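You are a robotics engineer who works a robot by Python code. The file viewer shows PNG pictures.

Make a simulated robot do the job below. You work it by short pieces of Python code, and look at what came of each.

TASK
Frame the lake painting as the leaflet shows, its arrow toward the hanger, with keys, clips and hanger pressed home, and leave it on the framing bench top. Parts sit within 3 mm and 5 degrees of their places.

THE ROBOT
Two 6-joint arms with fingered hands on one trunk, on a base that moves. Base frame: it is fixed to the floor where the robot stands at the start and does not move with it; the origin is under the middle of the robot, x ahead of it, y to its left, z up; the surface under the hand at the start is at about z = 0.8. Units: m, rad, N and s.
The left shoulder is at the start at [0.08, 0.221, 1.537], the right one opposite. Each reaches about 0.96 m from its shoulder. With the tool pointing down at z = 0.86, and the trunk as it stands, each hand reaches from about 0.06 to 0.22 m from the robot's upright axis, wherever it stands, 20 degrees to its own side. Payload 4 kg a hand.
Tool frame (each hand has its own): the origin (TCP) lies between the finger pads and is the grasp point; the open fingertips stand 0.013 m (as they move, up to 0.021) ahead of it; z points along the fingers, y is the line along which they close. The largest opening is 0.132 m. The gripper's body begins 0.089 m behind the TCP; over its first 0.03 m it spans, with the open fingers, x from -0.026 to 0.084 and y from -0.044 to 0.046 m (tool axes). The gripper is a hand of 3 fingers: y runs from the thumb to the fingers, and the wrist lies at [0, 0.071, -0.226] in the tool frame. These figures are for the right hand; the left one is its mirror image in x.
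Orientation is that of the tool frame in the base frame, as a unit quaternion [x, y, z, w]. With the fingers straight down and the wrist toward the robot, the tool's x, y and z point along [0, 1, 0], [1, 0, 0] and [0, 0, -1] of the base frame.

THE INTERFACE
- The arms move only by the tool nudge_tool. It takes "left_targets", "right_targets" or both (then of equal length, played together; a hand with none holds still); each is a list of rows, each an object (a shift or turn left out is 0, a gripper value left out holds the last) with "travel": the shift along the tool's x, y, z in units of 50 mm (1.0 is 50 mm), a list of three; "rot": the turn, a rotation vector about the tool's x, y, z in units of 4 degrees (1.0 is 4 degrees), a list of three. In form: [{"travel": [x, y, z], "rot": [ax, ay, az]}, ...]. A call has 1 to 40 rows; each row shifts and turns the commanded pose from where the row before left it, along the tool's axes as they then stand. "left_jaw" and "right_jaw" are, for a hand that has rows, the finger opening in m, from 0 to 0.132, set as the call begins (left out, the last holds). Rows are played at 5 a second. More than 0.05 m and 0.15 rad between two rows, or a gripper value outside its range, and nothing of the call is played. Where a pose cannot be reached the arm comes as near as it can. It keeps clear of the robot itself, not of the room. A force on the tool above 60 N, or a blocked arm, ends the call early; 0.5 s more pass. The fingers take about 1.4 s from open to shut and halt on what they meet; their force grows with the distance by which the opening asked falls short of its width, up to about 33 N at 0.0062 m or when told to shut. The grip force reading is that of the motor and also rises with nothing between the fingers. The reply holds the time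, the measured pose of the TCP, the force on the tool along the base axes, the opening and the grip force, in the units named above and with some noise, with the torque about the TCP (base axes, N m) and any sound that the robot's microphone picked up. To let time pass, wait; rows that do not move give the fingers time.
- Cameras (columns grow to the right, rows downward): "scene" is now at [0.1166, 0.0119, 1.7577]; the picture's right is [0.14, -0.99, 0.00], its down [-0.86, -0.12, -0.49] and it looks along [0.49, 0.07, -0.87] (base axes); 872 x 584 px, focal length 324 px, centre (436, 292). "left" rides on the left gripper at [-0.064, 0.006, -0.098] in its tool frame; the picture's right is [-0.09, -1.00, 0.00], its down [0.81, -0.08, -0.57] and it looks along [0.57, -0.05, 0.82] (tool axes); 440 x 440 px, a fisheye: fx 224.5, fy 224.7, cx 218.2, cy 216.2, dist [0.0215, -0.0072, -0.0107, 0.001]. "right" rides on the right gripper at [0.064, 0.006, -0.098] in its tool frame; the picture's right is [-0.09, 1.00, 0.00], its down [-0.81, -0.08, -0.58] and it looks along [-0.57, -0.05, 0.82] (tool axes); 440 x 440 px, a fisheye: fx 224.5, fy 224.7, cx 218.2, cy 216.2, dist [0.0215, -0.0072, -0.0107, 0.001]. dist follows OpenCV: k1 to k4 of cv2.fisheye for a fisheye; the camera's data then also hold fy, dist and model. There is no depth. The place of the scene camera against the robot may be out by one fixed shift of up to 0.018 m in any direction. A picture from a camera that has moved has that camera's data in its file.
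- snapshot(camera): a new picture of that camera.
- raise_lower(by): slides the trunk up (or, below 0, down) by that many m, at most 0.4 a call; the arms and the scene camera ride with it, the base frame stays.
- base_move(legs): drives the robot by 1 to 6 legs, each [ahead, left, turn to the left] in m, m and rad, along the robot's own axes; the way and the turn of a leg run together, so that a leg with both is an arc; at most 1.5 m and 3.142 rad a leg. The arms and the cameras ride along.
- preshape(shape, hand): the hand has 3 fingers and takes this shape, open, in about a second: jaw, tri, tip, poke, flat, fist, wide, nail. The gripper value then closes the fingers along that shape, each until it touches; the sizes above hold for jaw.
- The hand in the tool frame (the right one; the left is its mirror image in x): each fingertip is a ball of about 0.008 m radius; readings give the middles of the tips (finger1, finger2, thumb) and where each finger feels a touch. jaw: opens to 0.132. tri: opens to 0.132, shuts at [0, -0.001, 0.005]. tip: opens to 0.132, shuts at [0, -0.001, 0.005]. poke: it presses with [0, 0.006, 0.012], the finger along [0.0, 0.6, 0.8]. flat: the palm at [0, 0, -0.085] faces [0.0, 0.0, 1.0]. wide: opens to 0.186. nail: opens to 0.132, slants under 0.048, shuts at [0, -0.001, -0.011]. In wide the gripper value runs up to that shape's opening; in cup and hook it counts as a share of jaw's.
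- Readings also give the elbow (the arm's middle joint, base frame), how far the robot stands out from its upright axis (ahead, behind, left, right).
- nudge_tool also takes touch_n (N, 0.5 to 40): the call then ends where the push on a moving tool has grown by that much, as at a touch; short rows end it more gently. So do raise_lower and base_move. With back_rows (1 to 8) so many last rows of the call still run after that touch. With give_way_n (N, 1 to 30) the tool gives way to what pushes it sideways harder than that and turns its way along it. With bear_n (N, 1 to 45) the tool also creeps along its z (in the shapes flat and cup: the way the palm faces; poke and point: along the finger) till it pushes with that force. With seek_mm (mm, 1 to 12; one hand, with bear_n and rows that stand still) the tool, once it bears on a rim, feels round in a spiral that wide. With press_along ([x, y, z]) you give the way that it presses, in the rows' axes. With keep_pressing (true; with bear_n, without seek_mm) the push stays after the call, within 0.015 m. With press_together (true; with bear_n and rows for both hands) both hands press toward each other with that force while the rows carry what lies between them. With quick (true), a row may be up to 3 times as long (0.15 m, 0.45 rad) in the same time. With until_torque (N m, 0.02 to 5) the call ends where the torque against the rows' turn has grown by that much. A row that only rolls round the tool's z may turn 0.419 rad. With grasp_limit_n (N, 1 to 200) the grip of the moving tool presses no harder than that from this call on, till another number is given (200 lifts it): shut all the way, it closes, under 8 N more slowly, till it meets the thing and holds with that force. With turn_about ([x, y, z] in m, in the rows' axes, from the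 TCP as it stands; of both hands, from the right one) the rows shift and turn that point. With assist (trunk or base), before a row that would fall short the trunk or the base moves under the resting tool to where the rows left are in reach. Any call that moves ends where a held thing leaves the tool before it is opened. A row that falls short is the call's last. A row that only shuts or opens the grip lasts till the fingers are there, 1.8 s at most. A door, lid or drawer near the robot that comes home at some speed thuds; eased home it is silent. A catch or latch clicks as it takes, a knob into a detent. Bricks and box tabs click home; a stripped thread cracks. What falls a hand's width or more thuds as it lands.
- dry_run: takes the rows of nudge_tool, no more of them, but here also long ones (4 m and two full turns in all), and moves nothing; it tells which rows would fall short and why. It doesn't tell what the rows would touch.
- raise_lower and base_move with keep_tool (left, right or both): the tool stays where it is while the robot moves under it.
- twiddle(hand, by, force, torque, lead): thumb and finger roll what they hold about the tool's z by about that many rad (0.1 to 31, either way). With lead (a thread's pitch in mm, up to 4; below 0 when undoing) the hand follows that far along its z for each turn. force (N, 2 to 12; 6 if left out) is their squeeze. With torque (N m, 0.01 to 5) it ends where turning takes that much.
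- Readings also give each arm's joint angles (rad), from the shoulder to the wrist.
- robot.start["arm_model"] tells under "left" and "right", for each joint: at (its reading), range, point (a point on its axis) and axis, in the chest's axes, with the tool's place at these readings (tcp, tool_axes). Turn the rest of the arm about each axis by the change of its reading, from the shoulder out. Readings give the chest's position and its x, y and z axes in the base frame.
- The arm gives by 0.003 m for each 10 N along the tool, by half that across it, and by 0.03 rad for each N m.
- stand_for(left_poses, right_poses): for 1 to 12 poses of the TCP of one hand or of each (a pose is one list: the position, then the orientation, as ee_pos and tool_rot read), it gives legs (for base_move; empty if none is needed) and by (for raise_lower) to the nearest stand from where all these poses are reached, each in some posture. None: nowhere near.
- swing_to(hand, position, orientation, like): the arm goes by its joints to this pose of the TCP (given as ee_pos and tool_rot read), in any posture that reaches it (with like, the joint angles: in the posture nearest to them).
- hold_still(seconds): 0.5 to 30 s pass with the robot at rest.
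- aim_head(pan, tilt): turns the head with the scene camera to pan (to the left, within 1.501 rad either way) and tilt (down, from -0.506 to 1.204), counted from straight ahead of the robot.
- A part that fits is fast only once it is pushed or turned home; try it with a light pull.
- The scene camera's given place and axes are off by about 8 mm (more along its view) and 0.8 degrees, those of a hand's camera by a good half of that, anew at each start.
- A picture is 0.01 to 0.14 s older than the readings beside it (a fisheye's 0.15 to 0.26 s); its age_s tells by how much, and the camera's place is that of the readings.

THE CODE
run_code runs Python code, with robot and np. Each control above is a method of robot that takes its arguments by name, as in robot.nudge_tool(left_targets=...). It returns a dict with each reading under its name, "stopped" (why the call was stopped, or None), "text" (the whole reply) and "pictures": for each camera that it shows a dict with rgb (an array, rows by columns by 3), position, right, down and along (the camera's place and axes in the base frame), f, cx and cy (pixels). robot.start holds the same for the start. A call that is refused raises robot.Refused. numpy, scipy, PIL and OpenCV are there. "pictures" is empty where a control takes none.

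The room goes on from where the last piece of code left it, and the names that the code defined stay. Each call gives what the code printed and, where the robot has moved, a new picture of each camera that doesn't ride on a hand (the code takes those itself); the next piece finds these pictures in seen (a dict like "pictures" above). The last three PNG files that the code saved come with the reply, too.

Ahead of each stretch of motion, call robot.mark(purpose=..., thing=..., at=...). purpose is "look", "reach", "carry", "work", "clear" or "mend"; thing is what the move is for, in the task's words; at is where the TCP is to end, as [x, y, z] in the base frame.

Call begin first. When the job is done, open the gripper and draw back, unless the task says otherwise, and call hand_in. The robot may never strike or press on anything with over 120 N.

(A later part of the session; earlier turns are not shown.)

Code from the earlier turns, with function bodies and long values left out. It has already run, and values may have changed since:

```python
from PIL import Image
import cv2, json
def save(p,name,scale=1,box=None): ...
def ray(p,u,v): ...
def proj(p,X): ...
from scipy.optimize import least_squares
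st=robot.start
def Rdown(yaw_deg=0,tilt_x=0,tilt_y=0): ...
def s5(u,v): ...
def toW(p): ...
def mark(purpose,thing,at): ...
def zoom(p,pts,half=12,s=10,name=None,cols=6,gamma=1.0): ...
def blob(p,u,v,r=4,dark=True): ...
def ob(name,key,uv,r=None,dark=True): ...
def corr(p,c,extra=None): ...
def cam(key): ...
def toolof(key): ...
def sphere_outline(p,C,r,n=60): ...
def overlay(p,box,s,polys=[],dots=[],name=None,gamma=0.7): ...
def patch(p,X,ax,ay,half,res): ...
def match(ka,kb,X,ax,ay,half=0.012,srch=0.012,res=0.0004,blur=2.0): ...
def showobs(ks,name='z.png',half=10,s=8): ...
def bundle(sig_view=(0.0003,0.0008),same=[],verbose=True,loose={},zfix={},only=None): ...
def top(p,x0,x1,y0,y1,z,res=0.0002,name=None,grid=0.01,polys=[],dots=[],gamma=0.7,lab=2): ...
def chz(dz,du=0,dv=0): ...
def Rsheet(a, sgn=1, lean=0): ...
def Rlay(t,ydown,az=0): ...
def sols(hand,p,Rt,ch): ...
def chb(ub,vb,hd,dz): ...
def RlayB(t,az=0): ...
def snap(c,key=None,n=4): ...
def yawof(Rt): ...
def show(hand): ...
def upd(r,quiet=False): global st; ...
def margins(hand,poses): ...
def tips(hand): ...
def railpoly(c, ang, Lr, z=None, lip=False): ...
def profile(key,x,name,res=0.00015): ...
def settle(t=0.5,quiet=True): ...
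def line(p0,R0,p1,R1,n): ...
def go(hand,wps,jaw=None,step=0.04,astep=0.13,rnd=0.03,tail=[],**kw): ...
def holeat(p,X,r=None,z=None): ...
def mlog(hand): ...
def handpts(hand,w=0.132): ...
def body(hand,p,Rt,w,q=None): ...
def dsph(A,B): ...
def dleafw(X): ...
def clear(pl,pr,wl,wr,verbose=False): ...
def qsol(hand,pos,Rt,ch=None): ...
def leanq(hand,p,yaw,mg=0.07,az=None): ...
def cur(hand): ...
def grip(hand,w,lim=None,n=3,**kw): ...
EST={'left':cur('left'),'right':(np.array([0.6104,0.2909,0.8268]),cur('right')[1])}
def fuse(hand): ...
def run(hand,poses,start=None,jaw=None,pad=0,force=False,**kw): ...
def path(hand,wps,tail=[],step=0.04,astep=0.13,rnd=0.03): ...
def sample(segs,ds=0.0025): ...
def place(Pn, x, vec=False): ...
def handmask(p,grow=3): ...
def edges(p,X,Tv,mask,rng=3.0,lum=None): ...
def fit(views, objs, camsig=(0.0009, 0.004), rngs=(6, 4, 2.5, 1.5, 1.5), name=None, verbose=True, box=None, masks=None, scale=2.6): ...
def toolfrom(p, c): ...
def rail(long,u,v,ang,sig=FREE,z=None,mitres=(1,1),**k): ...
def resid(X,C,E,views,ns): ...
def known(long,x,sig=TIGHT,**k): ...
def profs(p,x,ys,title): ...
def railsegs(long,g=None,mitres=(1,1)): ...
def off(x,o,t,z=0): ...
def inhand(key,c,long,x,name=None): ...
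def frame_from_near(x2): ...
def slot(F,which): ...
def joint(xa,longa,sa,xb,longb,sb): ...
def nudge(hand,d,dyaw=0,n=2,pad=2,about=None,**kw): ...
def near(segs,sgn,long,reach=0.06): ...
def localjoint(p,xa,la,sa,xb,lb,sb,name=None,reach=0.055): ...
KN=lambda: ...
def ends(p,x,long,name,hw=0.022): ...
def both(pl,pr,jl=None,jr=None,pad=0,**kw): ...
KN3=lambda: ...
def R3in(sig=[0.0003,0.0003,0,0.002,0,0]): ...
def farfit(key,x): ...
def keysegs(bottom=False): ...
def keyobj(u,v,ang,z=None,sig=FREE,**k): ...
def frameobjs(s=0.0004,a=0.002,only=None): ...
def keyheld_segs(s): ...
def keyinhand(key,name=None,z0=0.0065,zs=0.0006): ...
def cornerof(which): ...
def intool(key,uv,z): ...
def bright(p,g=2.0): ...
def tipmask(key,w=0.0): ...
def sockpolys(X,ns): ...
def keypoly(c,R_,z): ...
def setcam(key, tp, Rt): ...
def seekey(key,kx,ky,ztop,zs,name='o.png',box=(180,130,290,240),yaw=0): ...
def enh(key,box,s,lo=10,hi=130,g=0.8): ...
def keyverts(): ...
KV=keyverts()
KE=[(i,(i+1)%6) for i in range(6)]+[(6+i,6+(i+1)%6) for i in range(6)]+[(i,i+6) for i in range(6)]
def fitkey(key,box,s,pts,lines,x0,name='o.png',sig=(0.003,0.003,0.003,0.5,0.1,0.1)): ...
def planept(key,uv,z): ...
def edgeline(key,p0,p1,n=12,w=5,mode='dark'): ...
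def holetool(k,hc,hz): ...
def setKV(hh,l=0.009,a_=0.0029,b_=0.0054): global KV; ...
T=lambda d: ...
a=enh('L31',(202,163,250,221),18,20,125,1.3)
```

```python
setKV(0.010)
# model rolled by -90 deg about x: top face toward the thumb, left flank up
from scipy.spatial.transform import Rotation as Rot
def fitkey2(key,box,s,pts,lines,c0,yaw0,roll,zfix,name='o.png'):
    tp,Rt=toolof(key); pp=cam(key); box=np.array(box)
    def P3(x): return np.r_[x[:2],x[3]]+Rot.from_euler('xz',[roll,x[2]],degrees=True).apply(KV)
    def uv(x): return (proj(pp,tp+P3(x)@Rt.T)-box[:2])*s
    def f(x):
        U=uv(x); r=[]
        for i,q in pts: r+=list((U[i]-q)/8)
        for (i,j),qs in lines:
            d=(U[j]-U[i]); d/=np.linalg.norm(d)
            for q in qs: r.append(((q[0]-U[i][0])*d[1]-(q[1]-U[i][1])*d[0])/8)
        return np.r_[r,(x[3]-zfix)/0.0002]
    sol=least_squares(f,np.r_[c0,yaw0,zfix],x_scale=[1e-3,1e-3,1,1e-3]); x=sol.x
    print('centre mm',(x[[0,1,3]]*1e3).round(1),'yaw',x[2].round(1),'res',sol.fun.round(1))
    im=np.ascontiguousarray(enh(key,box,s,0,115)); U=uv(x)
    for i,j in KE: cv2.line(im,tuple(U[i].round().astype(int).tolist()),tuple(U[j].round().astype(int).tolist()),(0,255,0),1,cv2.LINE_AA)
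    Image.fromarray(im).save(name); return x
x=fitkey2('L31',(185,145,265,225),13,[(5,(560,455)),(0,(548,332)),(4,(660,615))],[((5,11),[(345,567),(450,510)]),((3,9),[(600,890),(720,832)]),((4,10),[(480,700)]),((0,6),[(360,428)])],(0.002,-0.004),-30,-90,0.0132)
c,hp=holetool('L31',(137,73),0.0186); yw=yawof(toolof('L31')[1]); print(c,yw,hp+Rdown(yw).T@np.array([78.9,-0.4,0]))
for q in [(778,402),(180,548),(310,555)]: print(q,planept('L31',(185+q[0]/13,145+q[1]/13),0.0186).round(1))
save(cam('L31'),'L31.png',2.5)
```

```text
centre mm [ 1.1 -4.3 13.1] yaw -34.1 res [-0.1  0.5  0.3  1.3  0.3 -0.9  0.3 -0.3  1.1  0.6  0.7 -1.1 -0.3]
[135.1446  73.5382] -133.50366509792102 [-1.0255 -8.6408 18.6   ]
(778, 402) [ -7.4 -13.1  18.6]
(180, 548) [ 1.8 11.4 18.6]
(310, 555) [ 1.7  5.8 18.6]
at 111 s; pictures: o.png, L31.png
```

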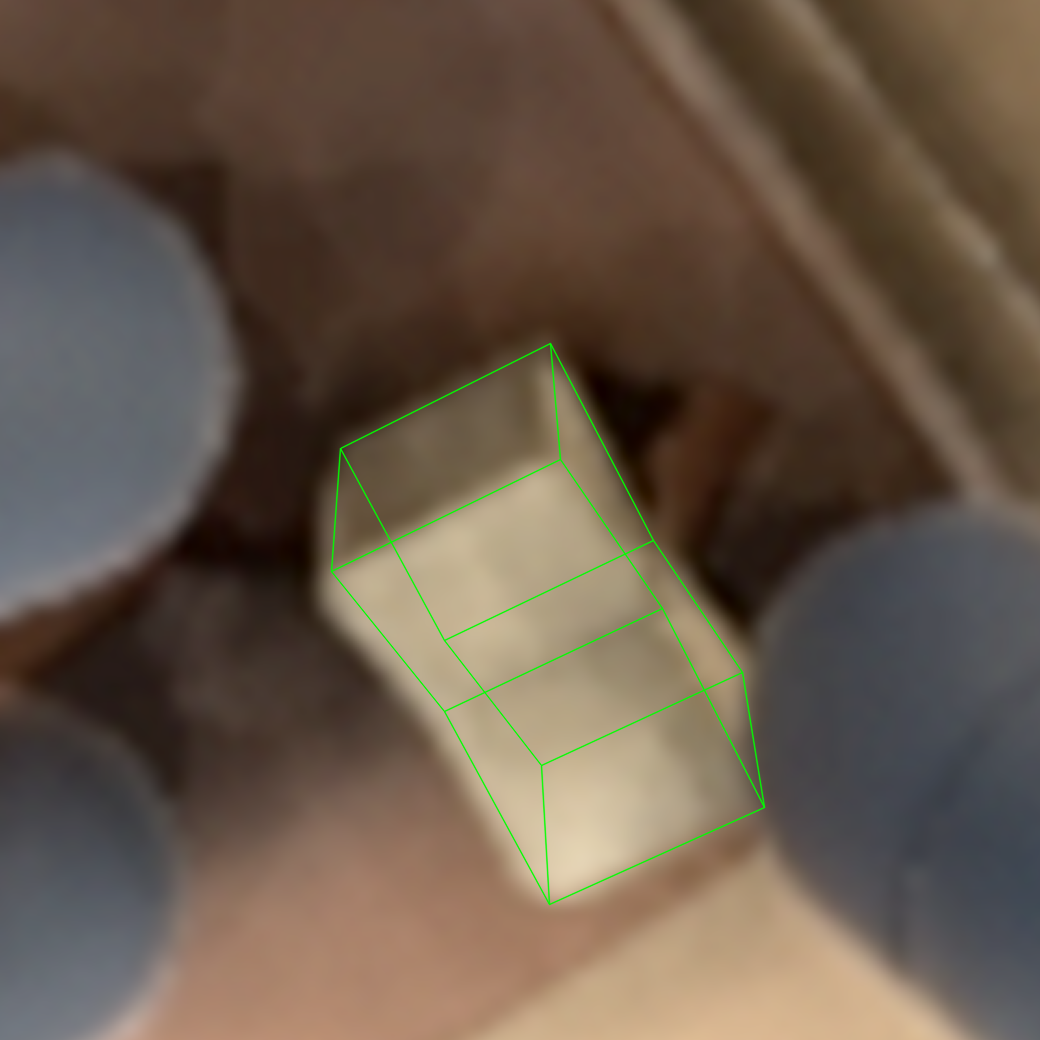

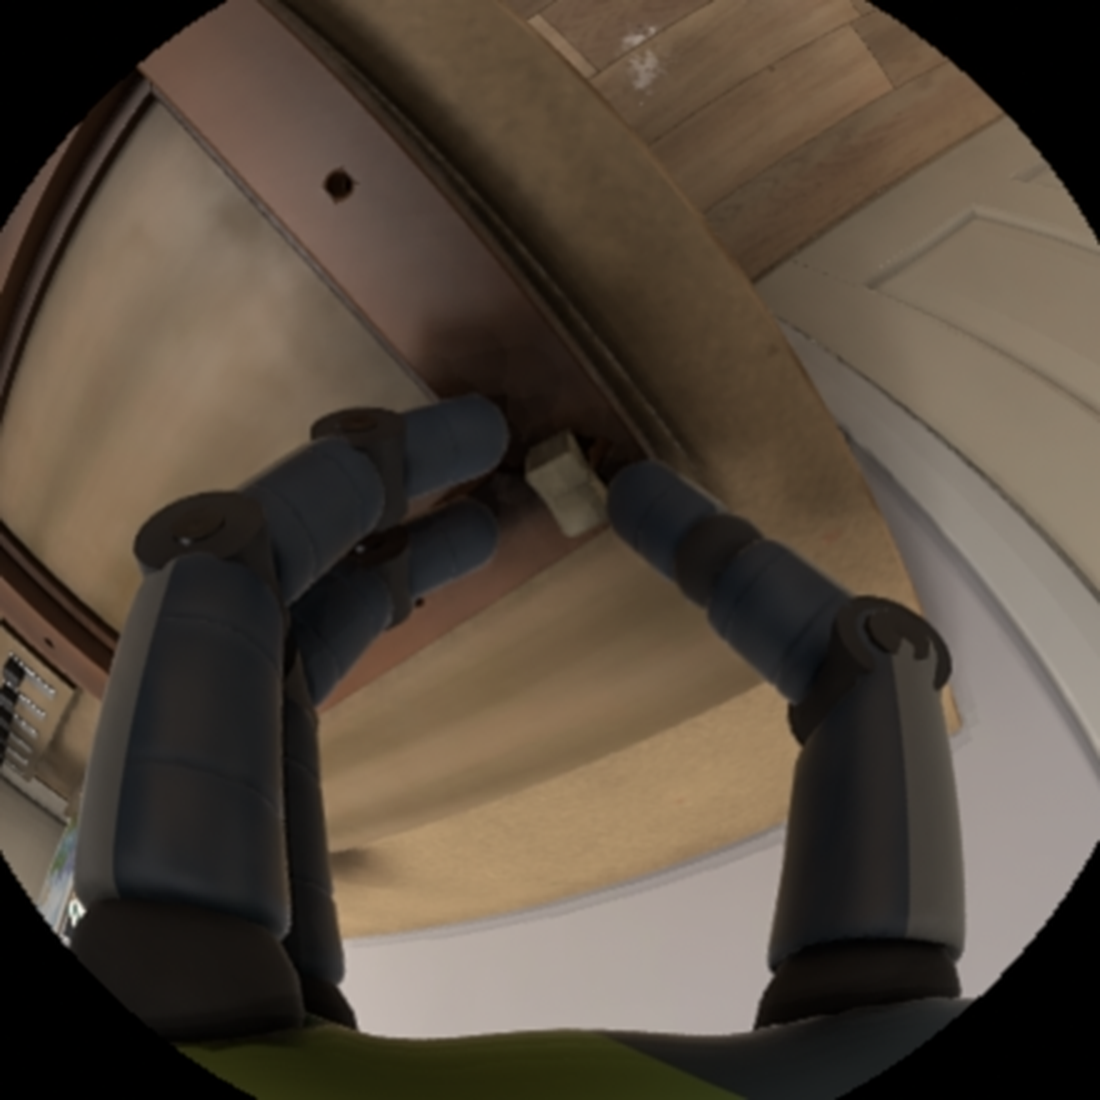

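```python
def ballfit(key,pts,z,r=0.008):
    tp,Rt=toolof(key); pp=cam(key); o=Rt.T@(pp['position']-tp); D=[Rt.T@ray(pp,*q) for q in pts]; D=[d/np.linalg.norm(d) for d in D]
    def f(c): c=np.r_[c,z]-o; return [np.linalg.norm(c-d*(c@d))-r for d in D]
    best=None
    for c0 in [(-0.012,0.018),(0,-0.019),(0.012,0.018)]:
        s=least_squares(f,c0,x_scale=1e-3)
        if best is None or s.cost<best.cost-1e-10: best=s
    return best.x*1e3,(best.fun*1e3).round(2)
q=lambda x,y:(185+x/13,145+y/13)
print(ballfit('L31',[q(243,375),q(215,265),q(160,205),q(215,480),q(160,545)],0.0049))
print(ballfit('L31',[q(748,730),q(770,625),q(830,555),q(770,830)],0.004))
print(ballfit('L31',[q(188,880),q(150,770),q(80,712),q(165,975)],0.0055))
p0,R0=EST['left']
f=np.array([np.sin(np.radians(34)),np.cos(np.radians(34)),0]); kc=np.array([0.0011,-0.0043,0])
ball=p0+R0@(kc+f*0.00925); R1=Rot.from_euler('z',34,degrees=True).as_matrix()@R0
F1=np.array([-0.0123,0.0165,0]); p1=ball-R1@F1; p1[2]=p0[2]+0.0075
print(p1,yawof(R1))
mark('mend','key',p1)
pa=p0+R0@np.array([0,-0.0015,-0.005]); pb=p0+R0@np.array([0,-0.002,-0.0095])
ps=[(pa,R0),(pb,R0)]+line(pb,R0,p1,R1,6)
r=run('left',ps,pad=3)
p=snap('left','L32',10)
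Image.fromarray(enh('L32',(165,125,255,215),12,0,120)).save('o.png')
```

```text
(array([-12.2956,  16.7149]), array([ 0.01,  0.05, -0.05, -0.01, -0.02]))
(array([ -1.0596, -19.3982]), array([-0.13, -0.  ,  0.07,  0.11]))
(array([10.9609, 17.7864]), array([ 0.03,  0.02, -0.03, -0.04]))
[0.6611 0.4152 0.8507] -99.53781291712902
t 113.7 stopped None rows 11 margin 0.489
left pos [0.6606 0.4136 0.8504] yaw -99.81 z [ 0.0011 -0.0062 -1.    ] F [-0.1 -0.2 -0.3] T [ 0.01 -0.04  0.  ] w 0.0197 g 0.1 q [-0.18  0.16  1.35 -0.7  -1.52 -1.52]
   fused [0.6601 0.4142 0.8505] err mm [-1.  -1.  -0.2] deg [-0.16 -0.2  -0.21]
at 114 s; pictures: scene, o.png
```

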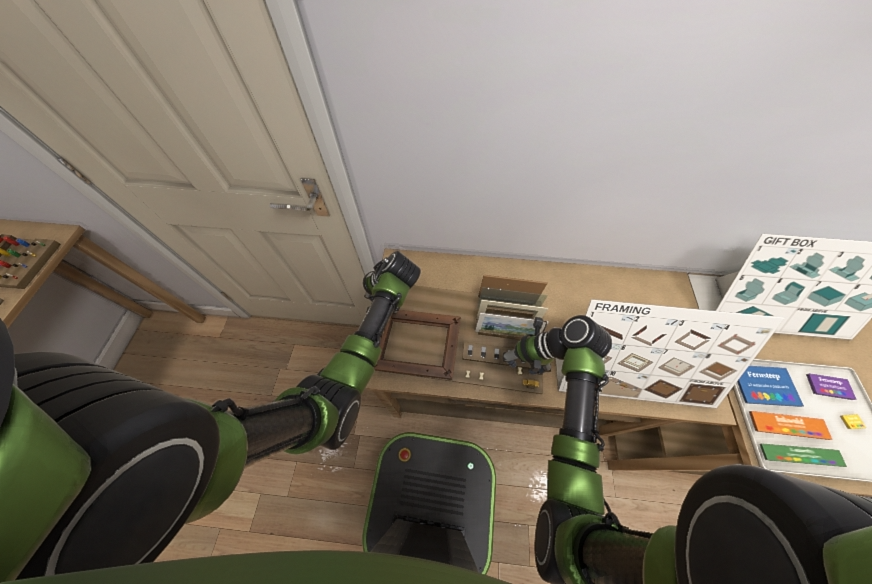

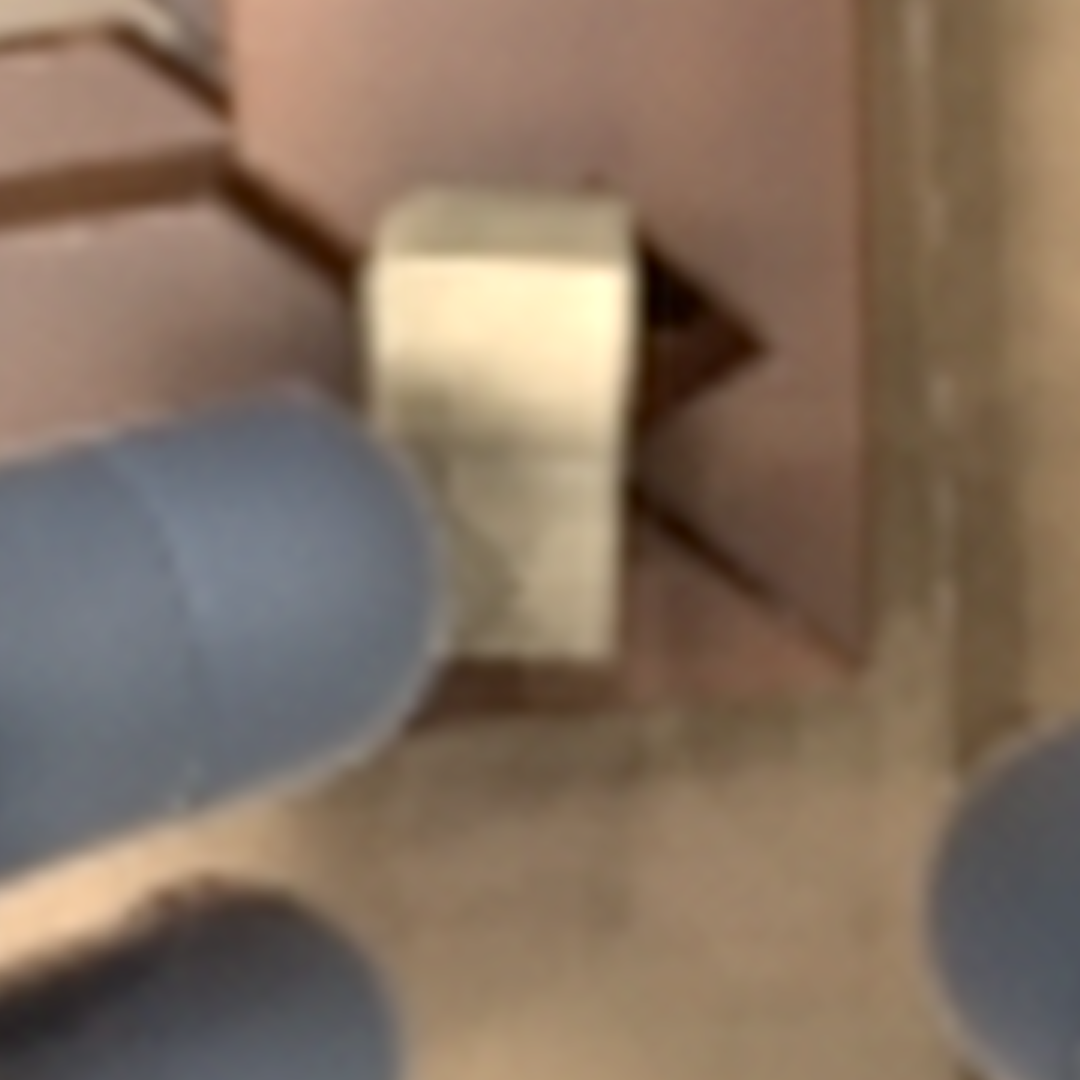

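```python
x=fitkey2('L32',(165,125,255,215),12,[(5,(638,260)),(3,(613,662)),(0,(628,200))],[((5,11),[(400,254)]),((4,10),[(560,457)]),((3,9),[(460,660)]),((0,6),[(440,186)])],(-0.012,0.007),0,-90,0.0265-0.0054)
for q in [(365,275),(372,400)]: print(planept('L32',(165+q[0]/12,125+q[1]/12),0.0265-0.009))
X,C,E=fit(['L32'],frameobjs(0.003,0.03),camsig=(0.0005,0.002),name='f.png')
for w in ('NL','NR','FR','FL'):
    a,la,sa,b,lb,sb=cornerof(w); print(w,joint(X[a],la,sa,X[b],lb,sb))
```

```text
centre mm [-13.8   7.7  21.1] yaw -1.9 res [-0.6  1.4 -0.2 -0.4  0.8 -0.3 -0.9  1.3  1.  -0.4 -0.2]
[-21.2798  14.1576  17.5   ]
[-15.6119  13.6053  17.5   ]
 cam L32 d mm [ 0.04  0.16 -1.41] deg [ 0.2   0.09 -0.01]
  R1 [0.5726 0.2076 0.8238] yaw -89.50  n 0 mad -1.00
  R2 [0.4925 0.3121 0.8238] yaw 180.21  n 0 mad -1.00
  R3 [0.5736 0.4151 0.8238] yaw 92.94  n 36 mad 0.44
  R4 [0.6501 0.3089 0.8238] yaw 1.36  n 125 mad 0.12
NL {'c': array([0.4939, 0.4131, 0.8238]), 'd': array([ 1.91, -5.74]), 'gap': -2.98, 'slide': 5.39, 'ang': 2.73, 'm': array([ 0.7263, -0.6874,  0.    ])}
NR {'c': array([0.4937, 0.208 , 0.8238]), 'd': array([ 0.02, -0.41]), 'gap': 0.3, 'slide': -0.27, 'ang': 0.29, 'm': array([0.7027, 0.7115, 0.    ])}
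FR {'c': array([0.6516, 0.2071, 0.8238]), 'd': array([ 0.21, -4.11]), 'gap': -2.83, 'slide': -3.03, 'ang': 0.86, 'm': array([-0.7185,  0.6955,  0.    ])}
FL {'c': array([0.6496, 0.4156, 0.8238]), 'd': array([-5.65, -5.55]), 'gap': -0.26, 'slide': 7.9, 'ang': -1.58, 'm': array([-0.6801, -0.7331,  0.    ])}
at 114 s; pictures: o.png, f.png
```

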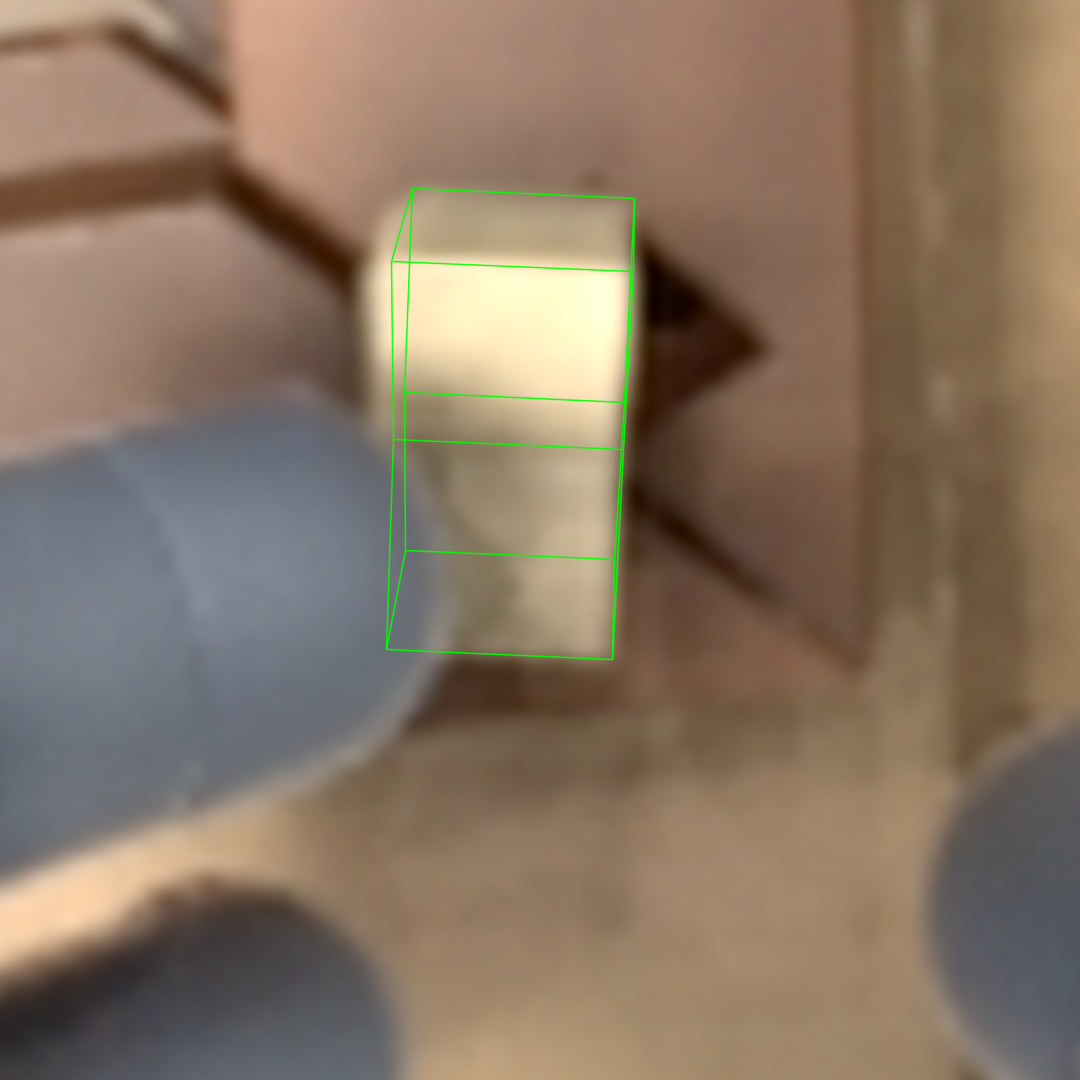

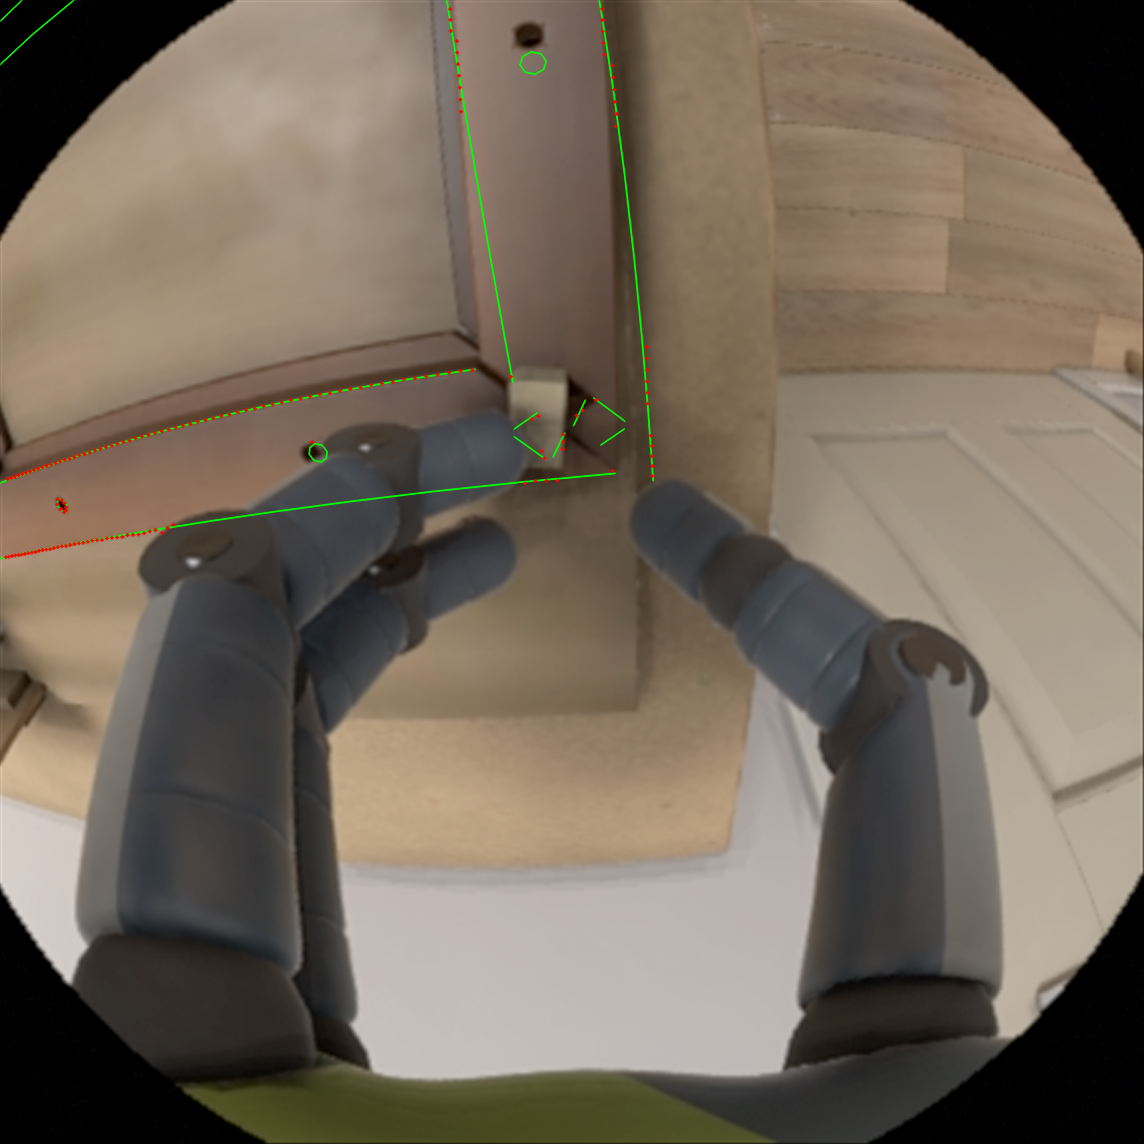

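```python
p0,R0=EST['left']; T=lambda d:(p0+R0@(np.array(d)*1e-3),R0)
r=run('left',[T((-0.8,-0.3,2.5)),T((-1.3,-0.4,4.8)),T((-1.3,-0.4,6.0)),T((-1.3,-0.4,6.8))],pad=3)
p=snap('left','L33',10)
Image.fromarray(enh('L33',(165,125,255,215),12,0,120)).save('o.png'); print(st['left_mean force'],st.get('left_touch'),'touch' in r['text'])
```

```text
t 115.2 stopped None rows 7 margin 0.499
  | left_touch: [[-0.0135, 0.0143, 0.0112], -, -]
left pos [0.6592 0.4145 0.8432] yaw -99.81 z [ 0.0011 -0.0062 -1.    ] F [-0.  -0.4  0.2] T [-0.02  0.01 -0.03] w 0.0198 g 0.1 q [-0.18  0.16  1.33 -0.7  -1.51 -1.51]
   fused [0.6591 0.415  0.844 ] err mm [-0.7 -0.6  0.1] deg [-0.02 -0.05 -0.05]
[0.27, -0.32, 0.21] [[-0.0135, 0.0143, 0.0112], None, None] True
at 115 s; pictures: scene, o.png
```

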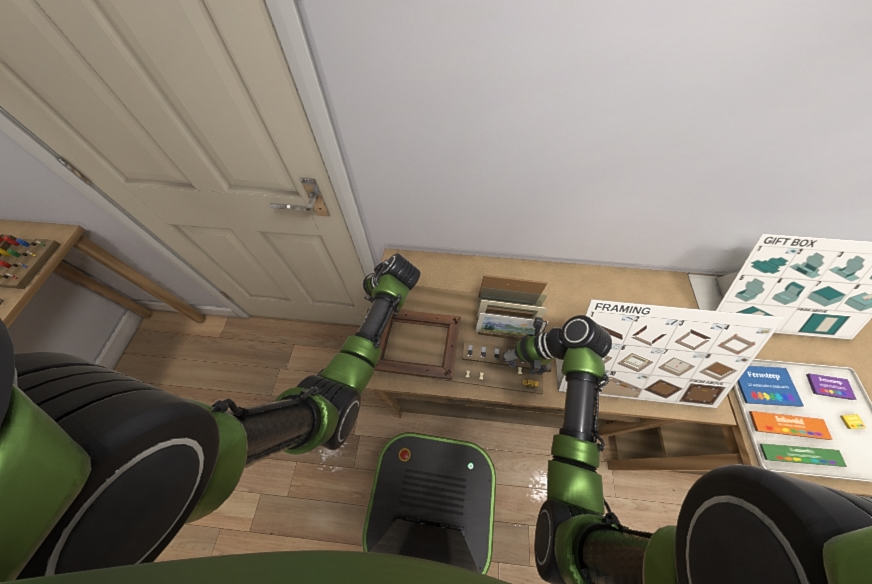

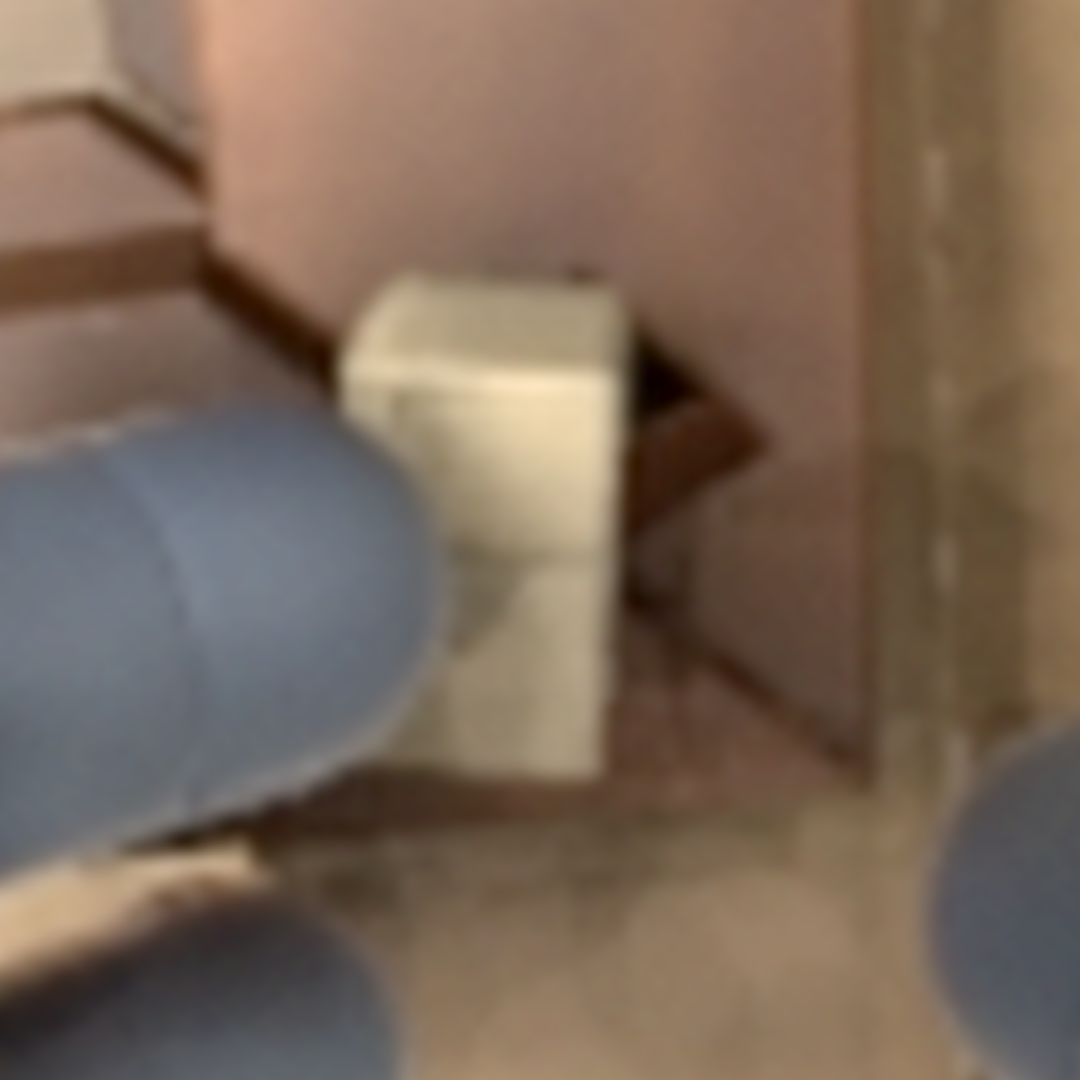

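```python
p0,R0=EST['left']; T=lambda d:(p0+R0@(np.array(d)*1e-3),R0)
r=run('left',[T((0,0.5,0.5)),T((0,1.5,0.75)),T((0,2.5,1.0)),T((0,3.5,1.25)),T((0,4.5,1.55))],pad=3)
p=snap('left','L34',10)
Image.fromarray(enh('L34',(165,125,255,215),12,0,120)).save('o.png'); print(st['left_mean force'],st.get('left_touch'),'touch' in r['text'])
```

```text
t 116.9 stopped None rows 8 margin 0.507
left pos [0.6574 0.411  0.8424] yaw -99.81 z [ 0.0011 -0.0062 -1.    ] F [-0.3 -0.4  0.2] T [ 0.03  0.02 -0.01] w 0.0198 g 0.2 q [-0.18  0.16  1.32 -0.7  -1.51 -1.5 ]
   fused [0.6579 0.4113 0.8425] err mm [-1.   0.1  0.1] deg [-0.03  0.05 -0.  ]
[-0.18, -0.08, -0.26] [[-0.0135, 0.0143, 0.0112], None, None] False
at 117 s; pictures: scene, o.png
```

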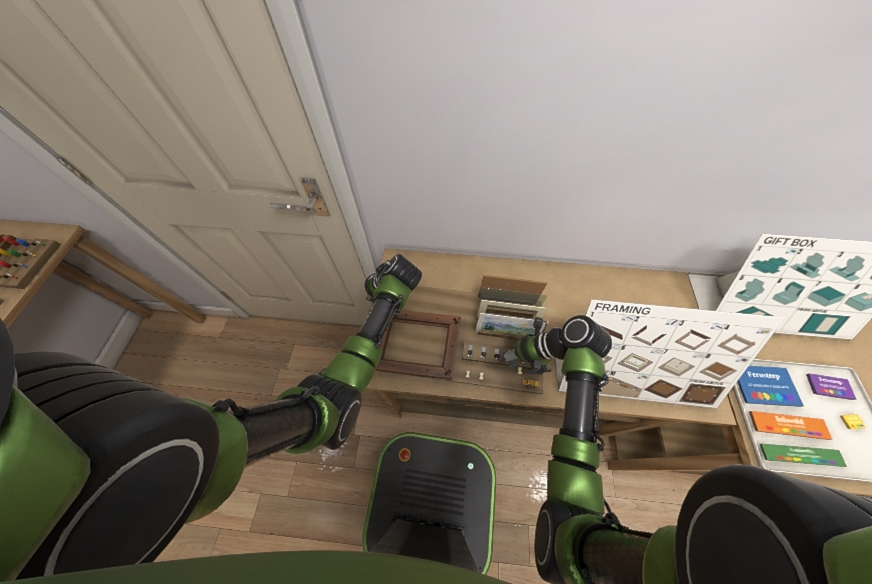

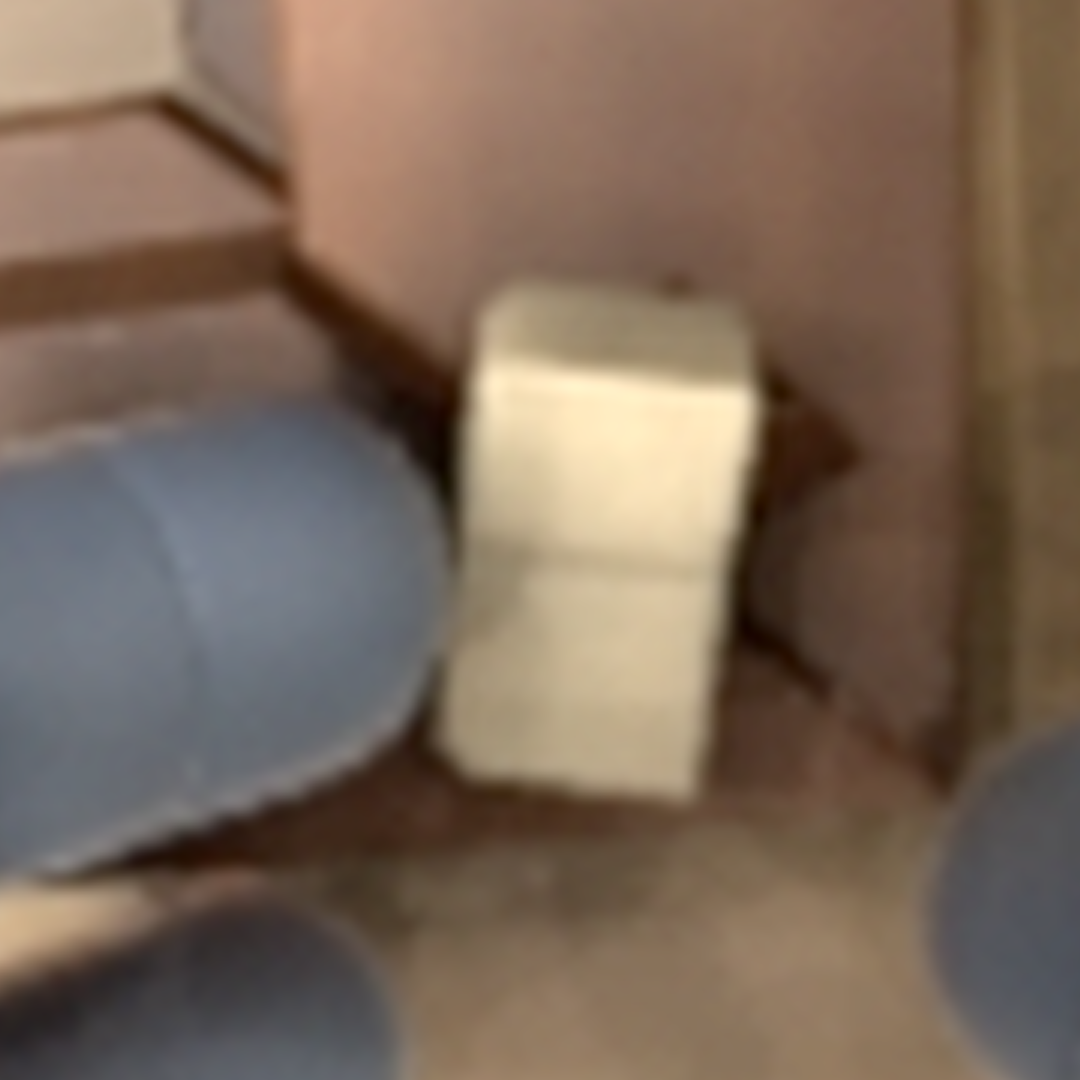

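```python
x=fitkey2('L34',(165,125,255,215),12,[(5,(762,385)),(3,(697,803)),(0,(750,305))],[((5,11),[(520,363)]),((4,10),[(600,562)]),((3,9),[(500,780)]),((0,6),[(540,283)])],(-0.012,0.002),0,-90,0.0186-0.0054,name='o2.png')
p0,R0=EST['left']; Rk=Rot.from_euler('z',x[2],degrees=True)
tgt=np.array([x[0],x[1],0])+Rk.apply([0,0.005+0.0014,0]); d=(tgt-np.array([-0.0123,0.0167,0]))*1e3; print(d)
Rz=Rot.from_euler('z',-x[2],degrees=True).as_matrix(); F1=np.array([-0.0123,0.0167,0]); b0=p0+R0@F1
def TB(dd,k): 
    Rr=Rot.from_euler('z',-x[2]*k,degrees=True).as_matrix()@R0; return (b0+R0@(np.array(dd)*1e-3)-Rr@F1,Rr)
r=run('left',[TB((0,-0.5,-3),0.3),TB((d[0]*0.6,d[1]*0.6,-5),0.7),TB((d[0],d[1],-4.5),1),TB((d[0],d[1],-3),1),TB((d[0],d[1],-2),1)],pad=3)
p=snap('left','L35',10)
Image.fromarray(enh('L35',(165,125,255,215),12,0,120)).save('o.png'); print(st['left_mean force'],st.get('left_touch'),'touch' in r['text'])
```

```text
centre mm [-12.    3.1  13.2] yaw 1.9 res [-0.3  1.3  0.3 -1.3  0.   0.2 -0.6  0.1  1.   0.1 -0.2]
[ 0.0659 -7.2094  0.    ]
t 118.8 stopped None rows 8 margin 0.506
  | left_touch: [[-0.0104, 0.0144, 0.0121], -, -]
left pos [0.6593 0.4171 0.8435] yaw -101.41 z [-0.0026 -0.0036 -1.    ] F [ 0.9 -0.3  0.3] T [-0.02  0.03  0.  ] w 0.0198 g 0.1 q [-0.17  0.15  1.34 -0.7  -1.49 -1.54]
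   fused [0.6598 0.4173 0.8438] err mm [-0.9 -0.4 -0.5] deg [0.08 0.19 0.29]
[0.22, -0.21, 0.36] [[-0.0104, 0.0144, 0.0121], None, None] True
at 119 s; pictures: scene, o2.png, o.png
```

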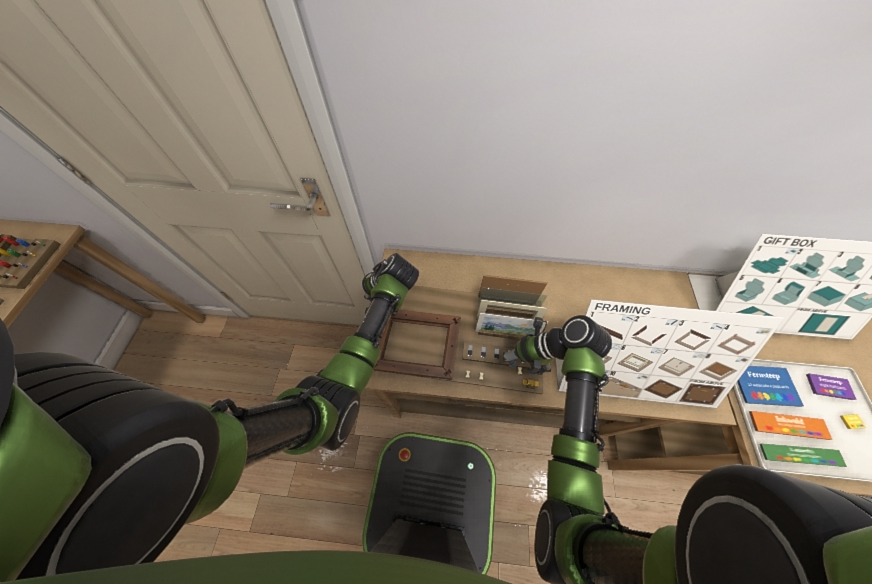

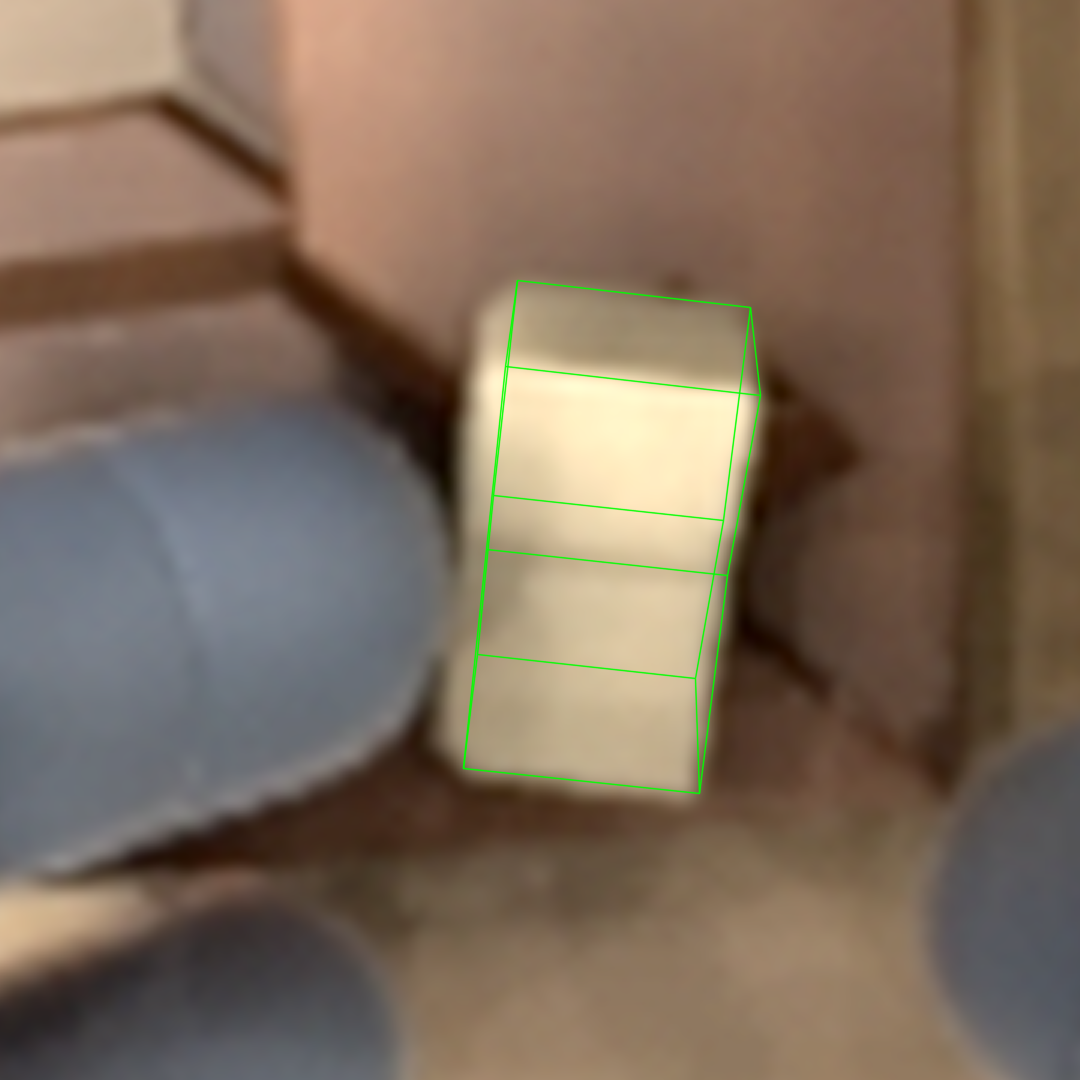

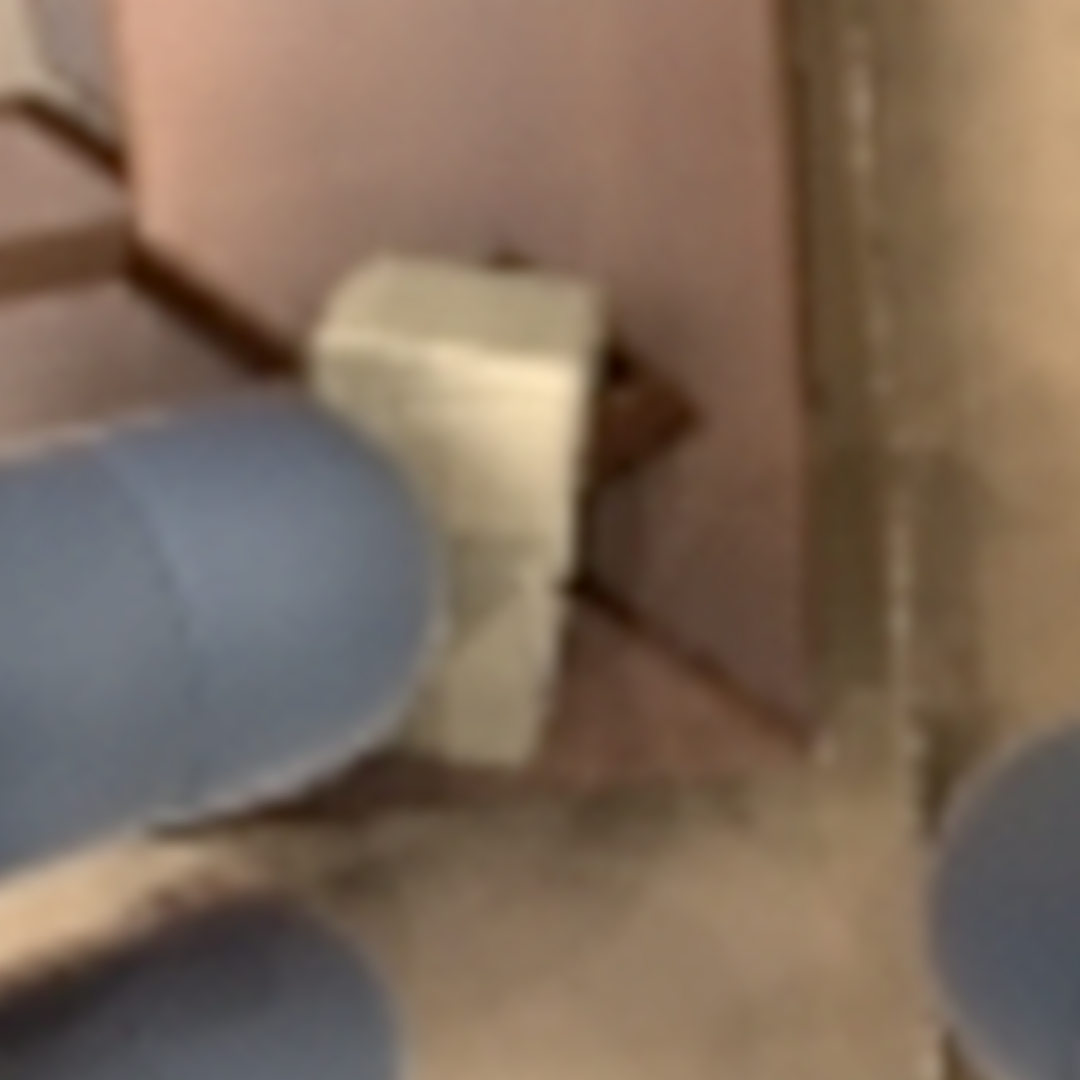

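```python
p0,R0=EST['left']; T=lambda d:(p0+R0@(np.array(d)*1e-3),R0)
ps=[T((0,0,0.3)),T((0,0,0.6)),T((0,0,0.6))]+[T((0,s,0.6+np.interp(s,[0,2,4.4,6.7,9.2],[0,0.2,0.85,1.55,1.95]))) for s in np.arange(0.6,7.3,0.6)]
r=run('left',ps,pad=2,bear_n=2)
p=snap('left','L36',10)
Image.fromarray(enh('L36',(165,125,255,215),12,0,120)).save('o.png'); print(st['left_mean force'],st.get('left_touch'),'touch' in r['text'])
```

```text
t 122.6 stopped None rows 17 margin 0.519
  | left_touch: [[-0.0108, 0.0172, 0.0151], [0.0077, 0.0174, 0.0153], -]
left pos [0.6591 0.4094 0.8393] yaw -101.53 z [-0.0032 -0.0076 -1.    ] F [-0.8  0.1  3.1] T [-0.06  0.03 -0.01] w 0.0198 g 0.0 q [-0.18  0.16  1.31 -0.7  -1.48 -1.52]
   fused [0.6586 0.4096 0.8387] err mm [-0.6 -1.  -3.3] deg [-0.08  0.05 -0.1 ]
[-0.08, -0.09, 3.19] [[-0.0108, 0.0172, 0.0151], [0.0077, 0.0174, 0.0153], None] True
at 123 s; pictures: scene, o.png
```

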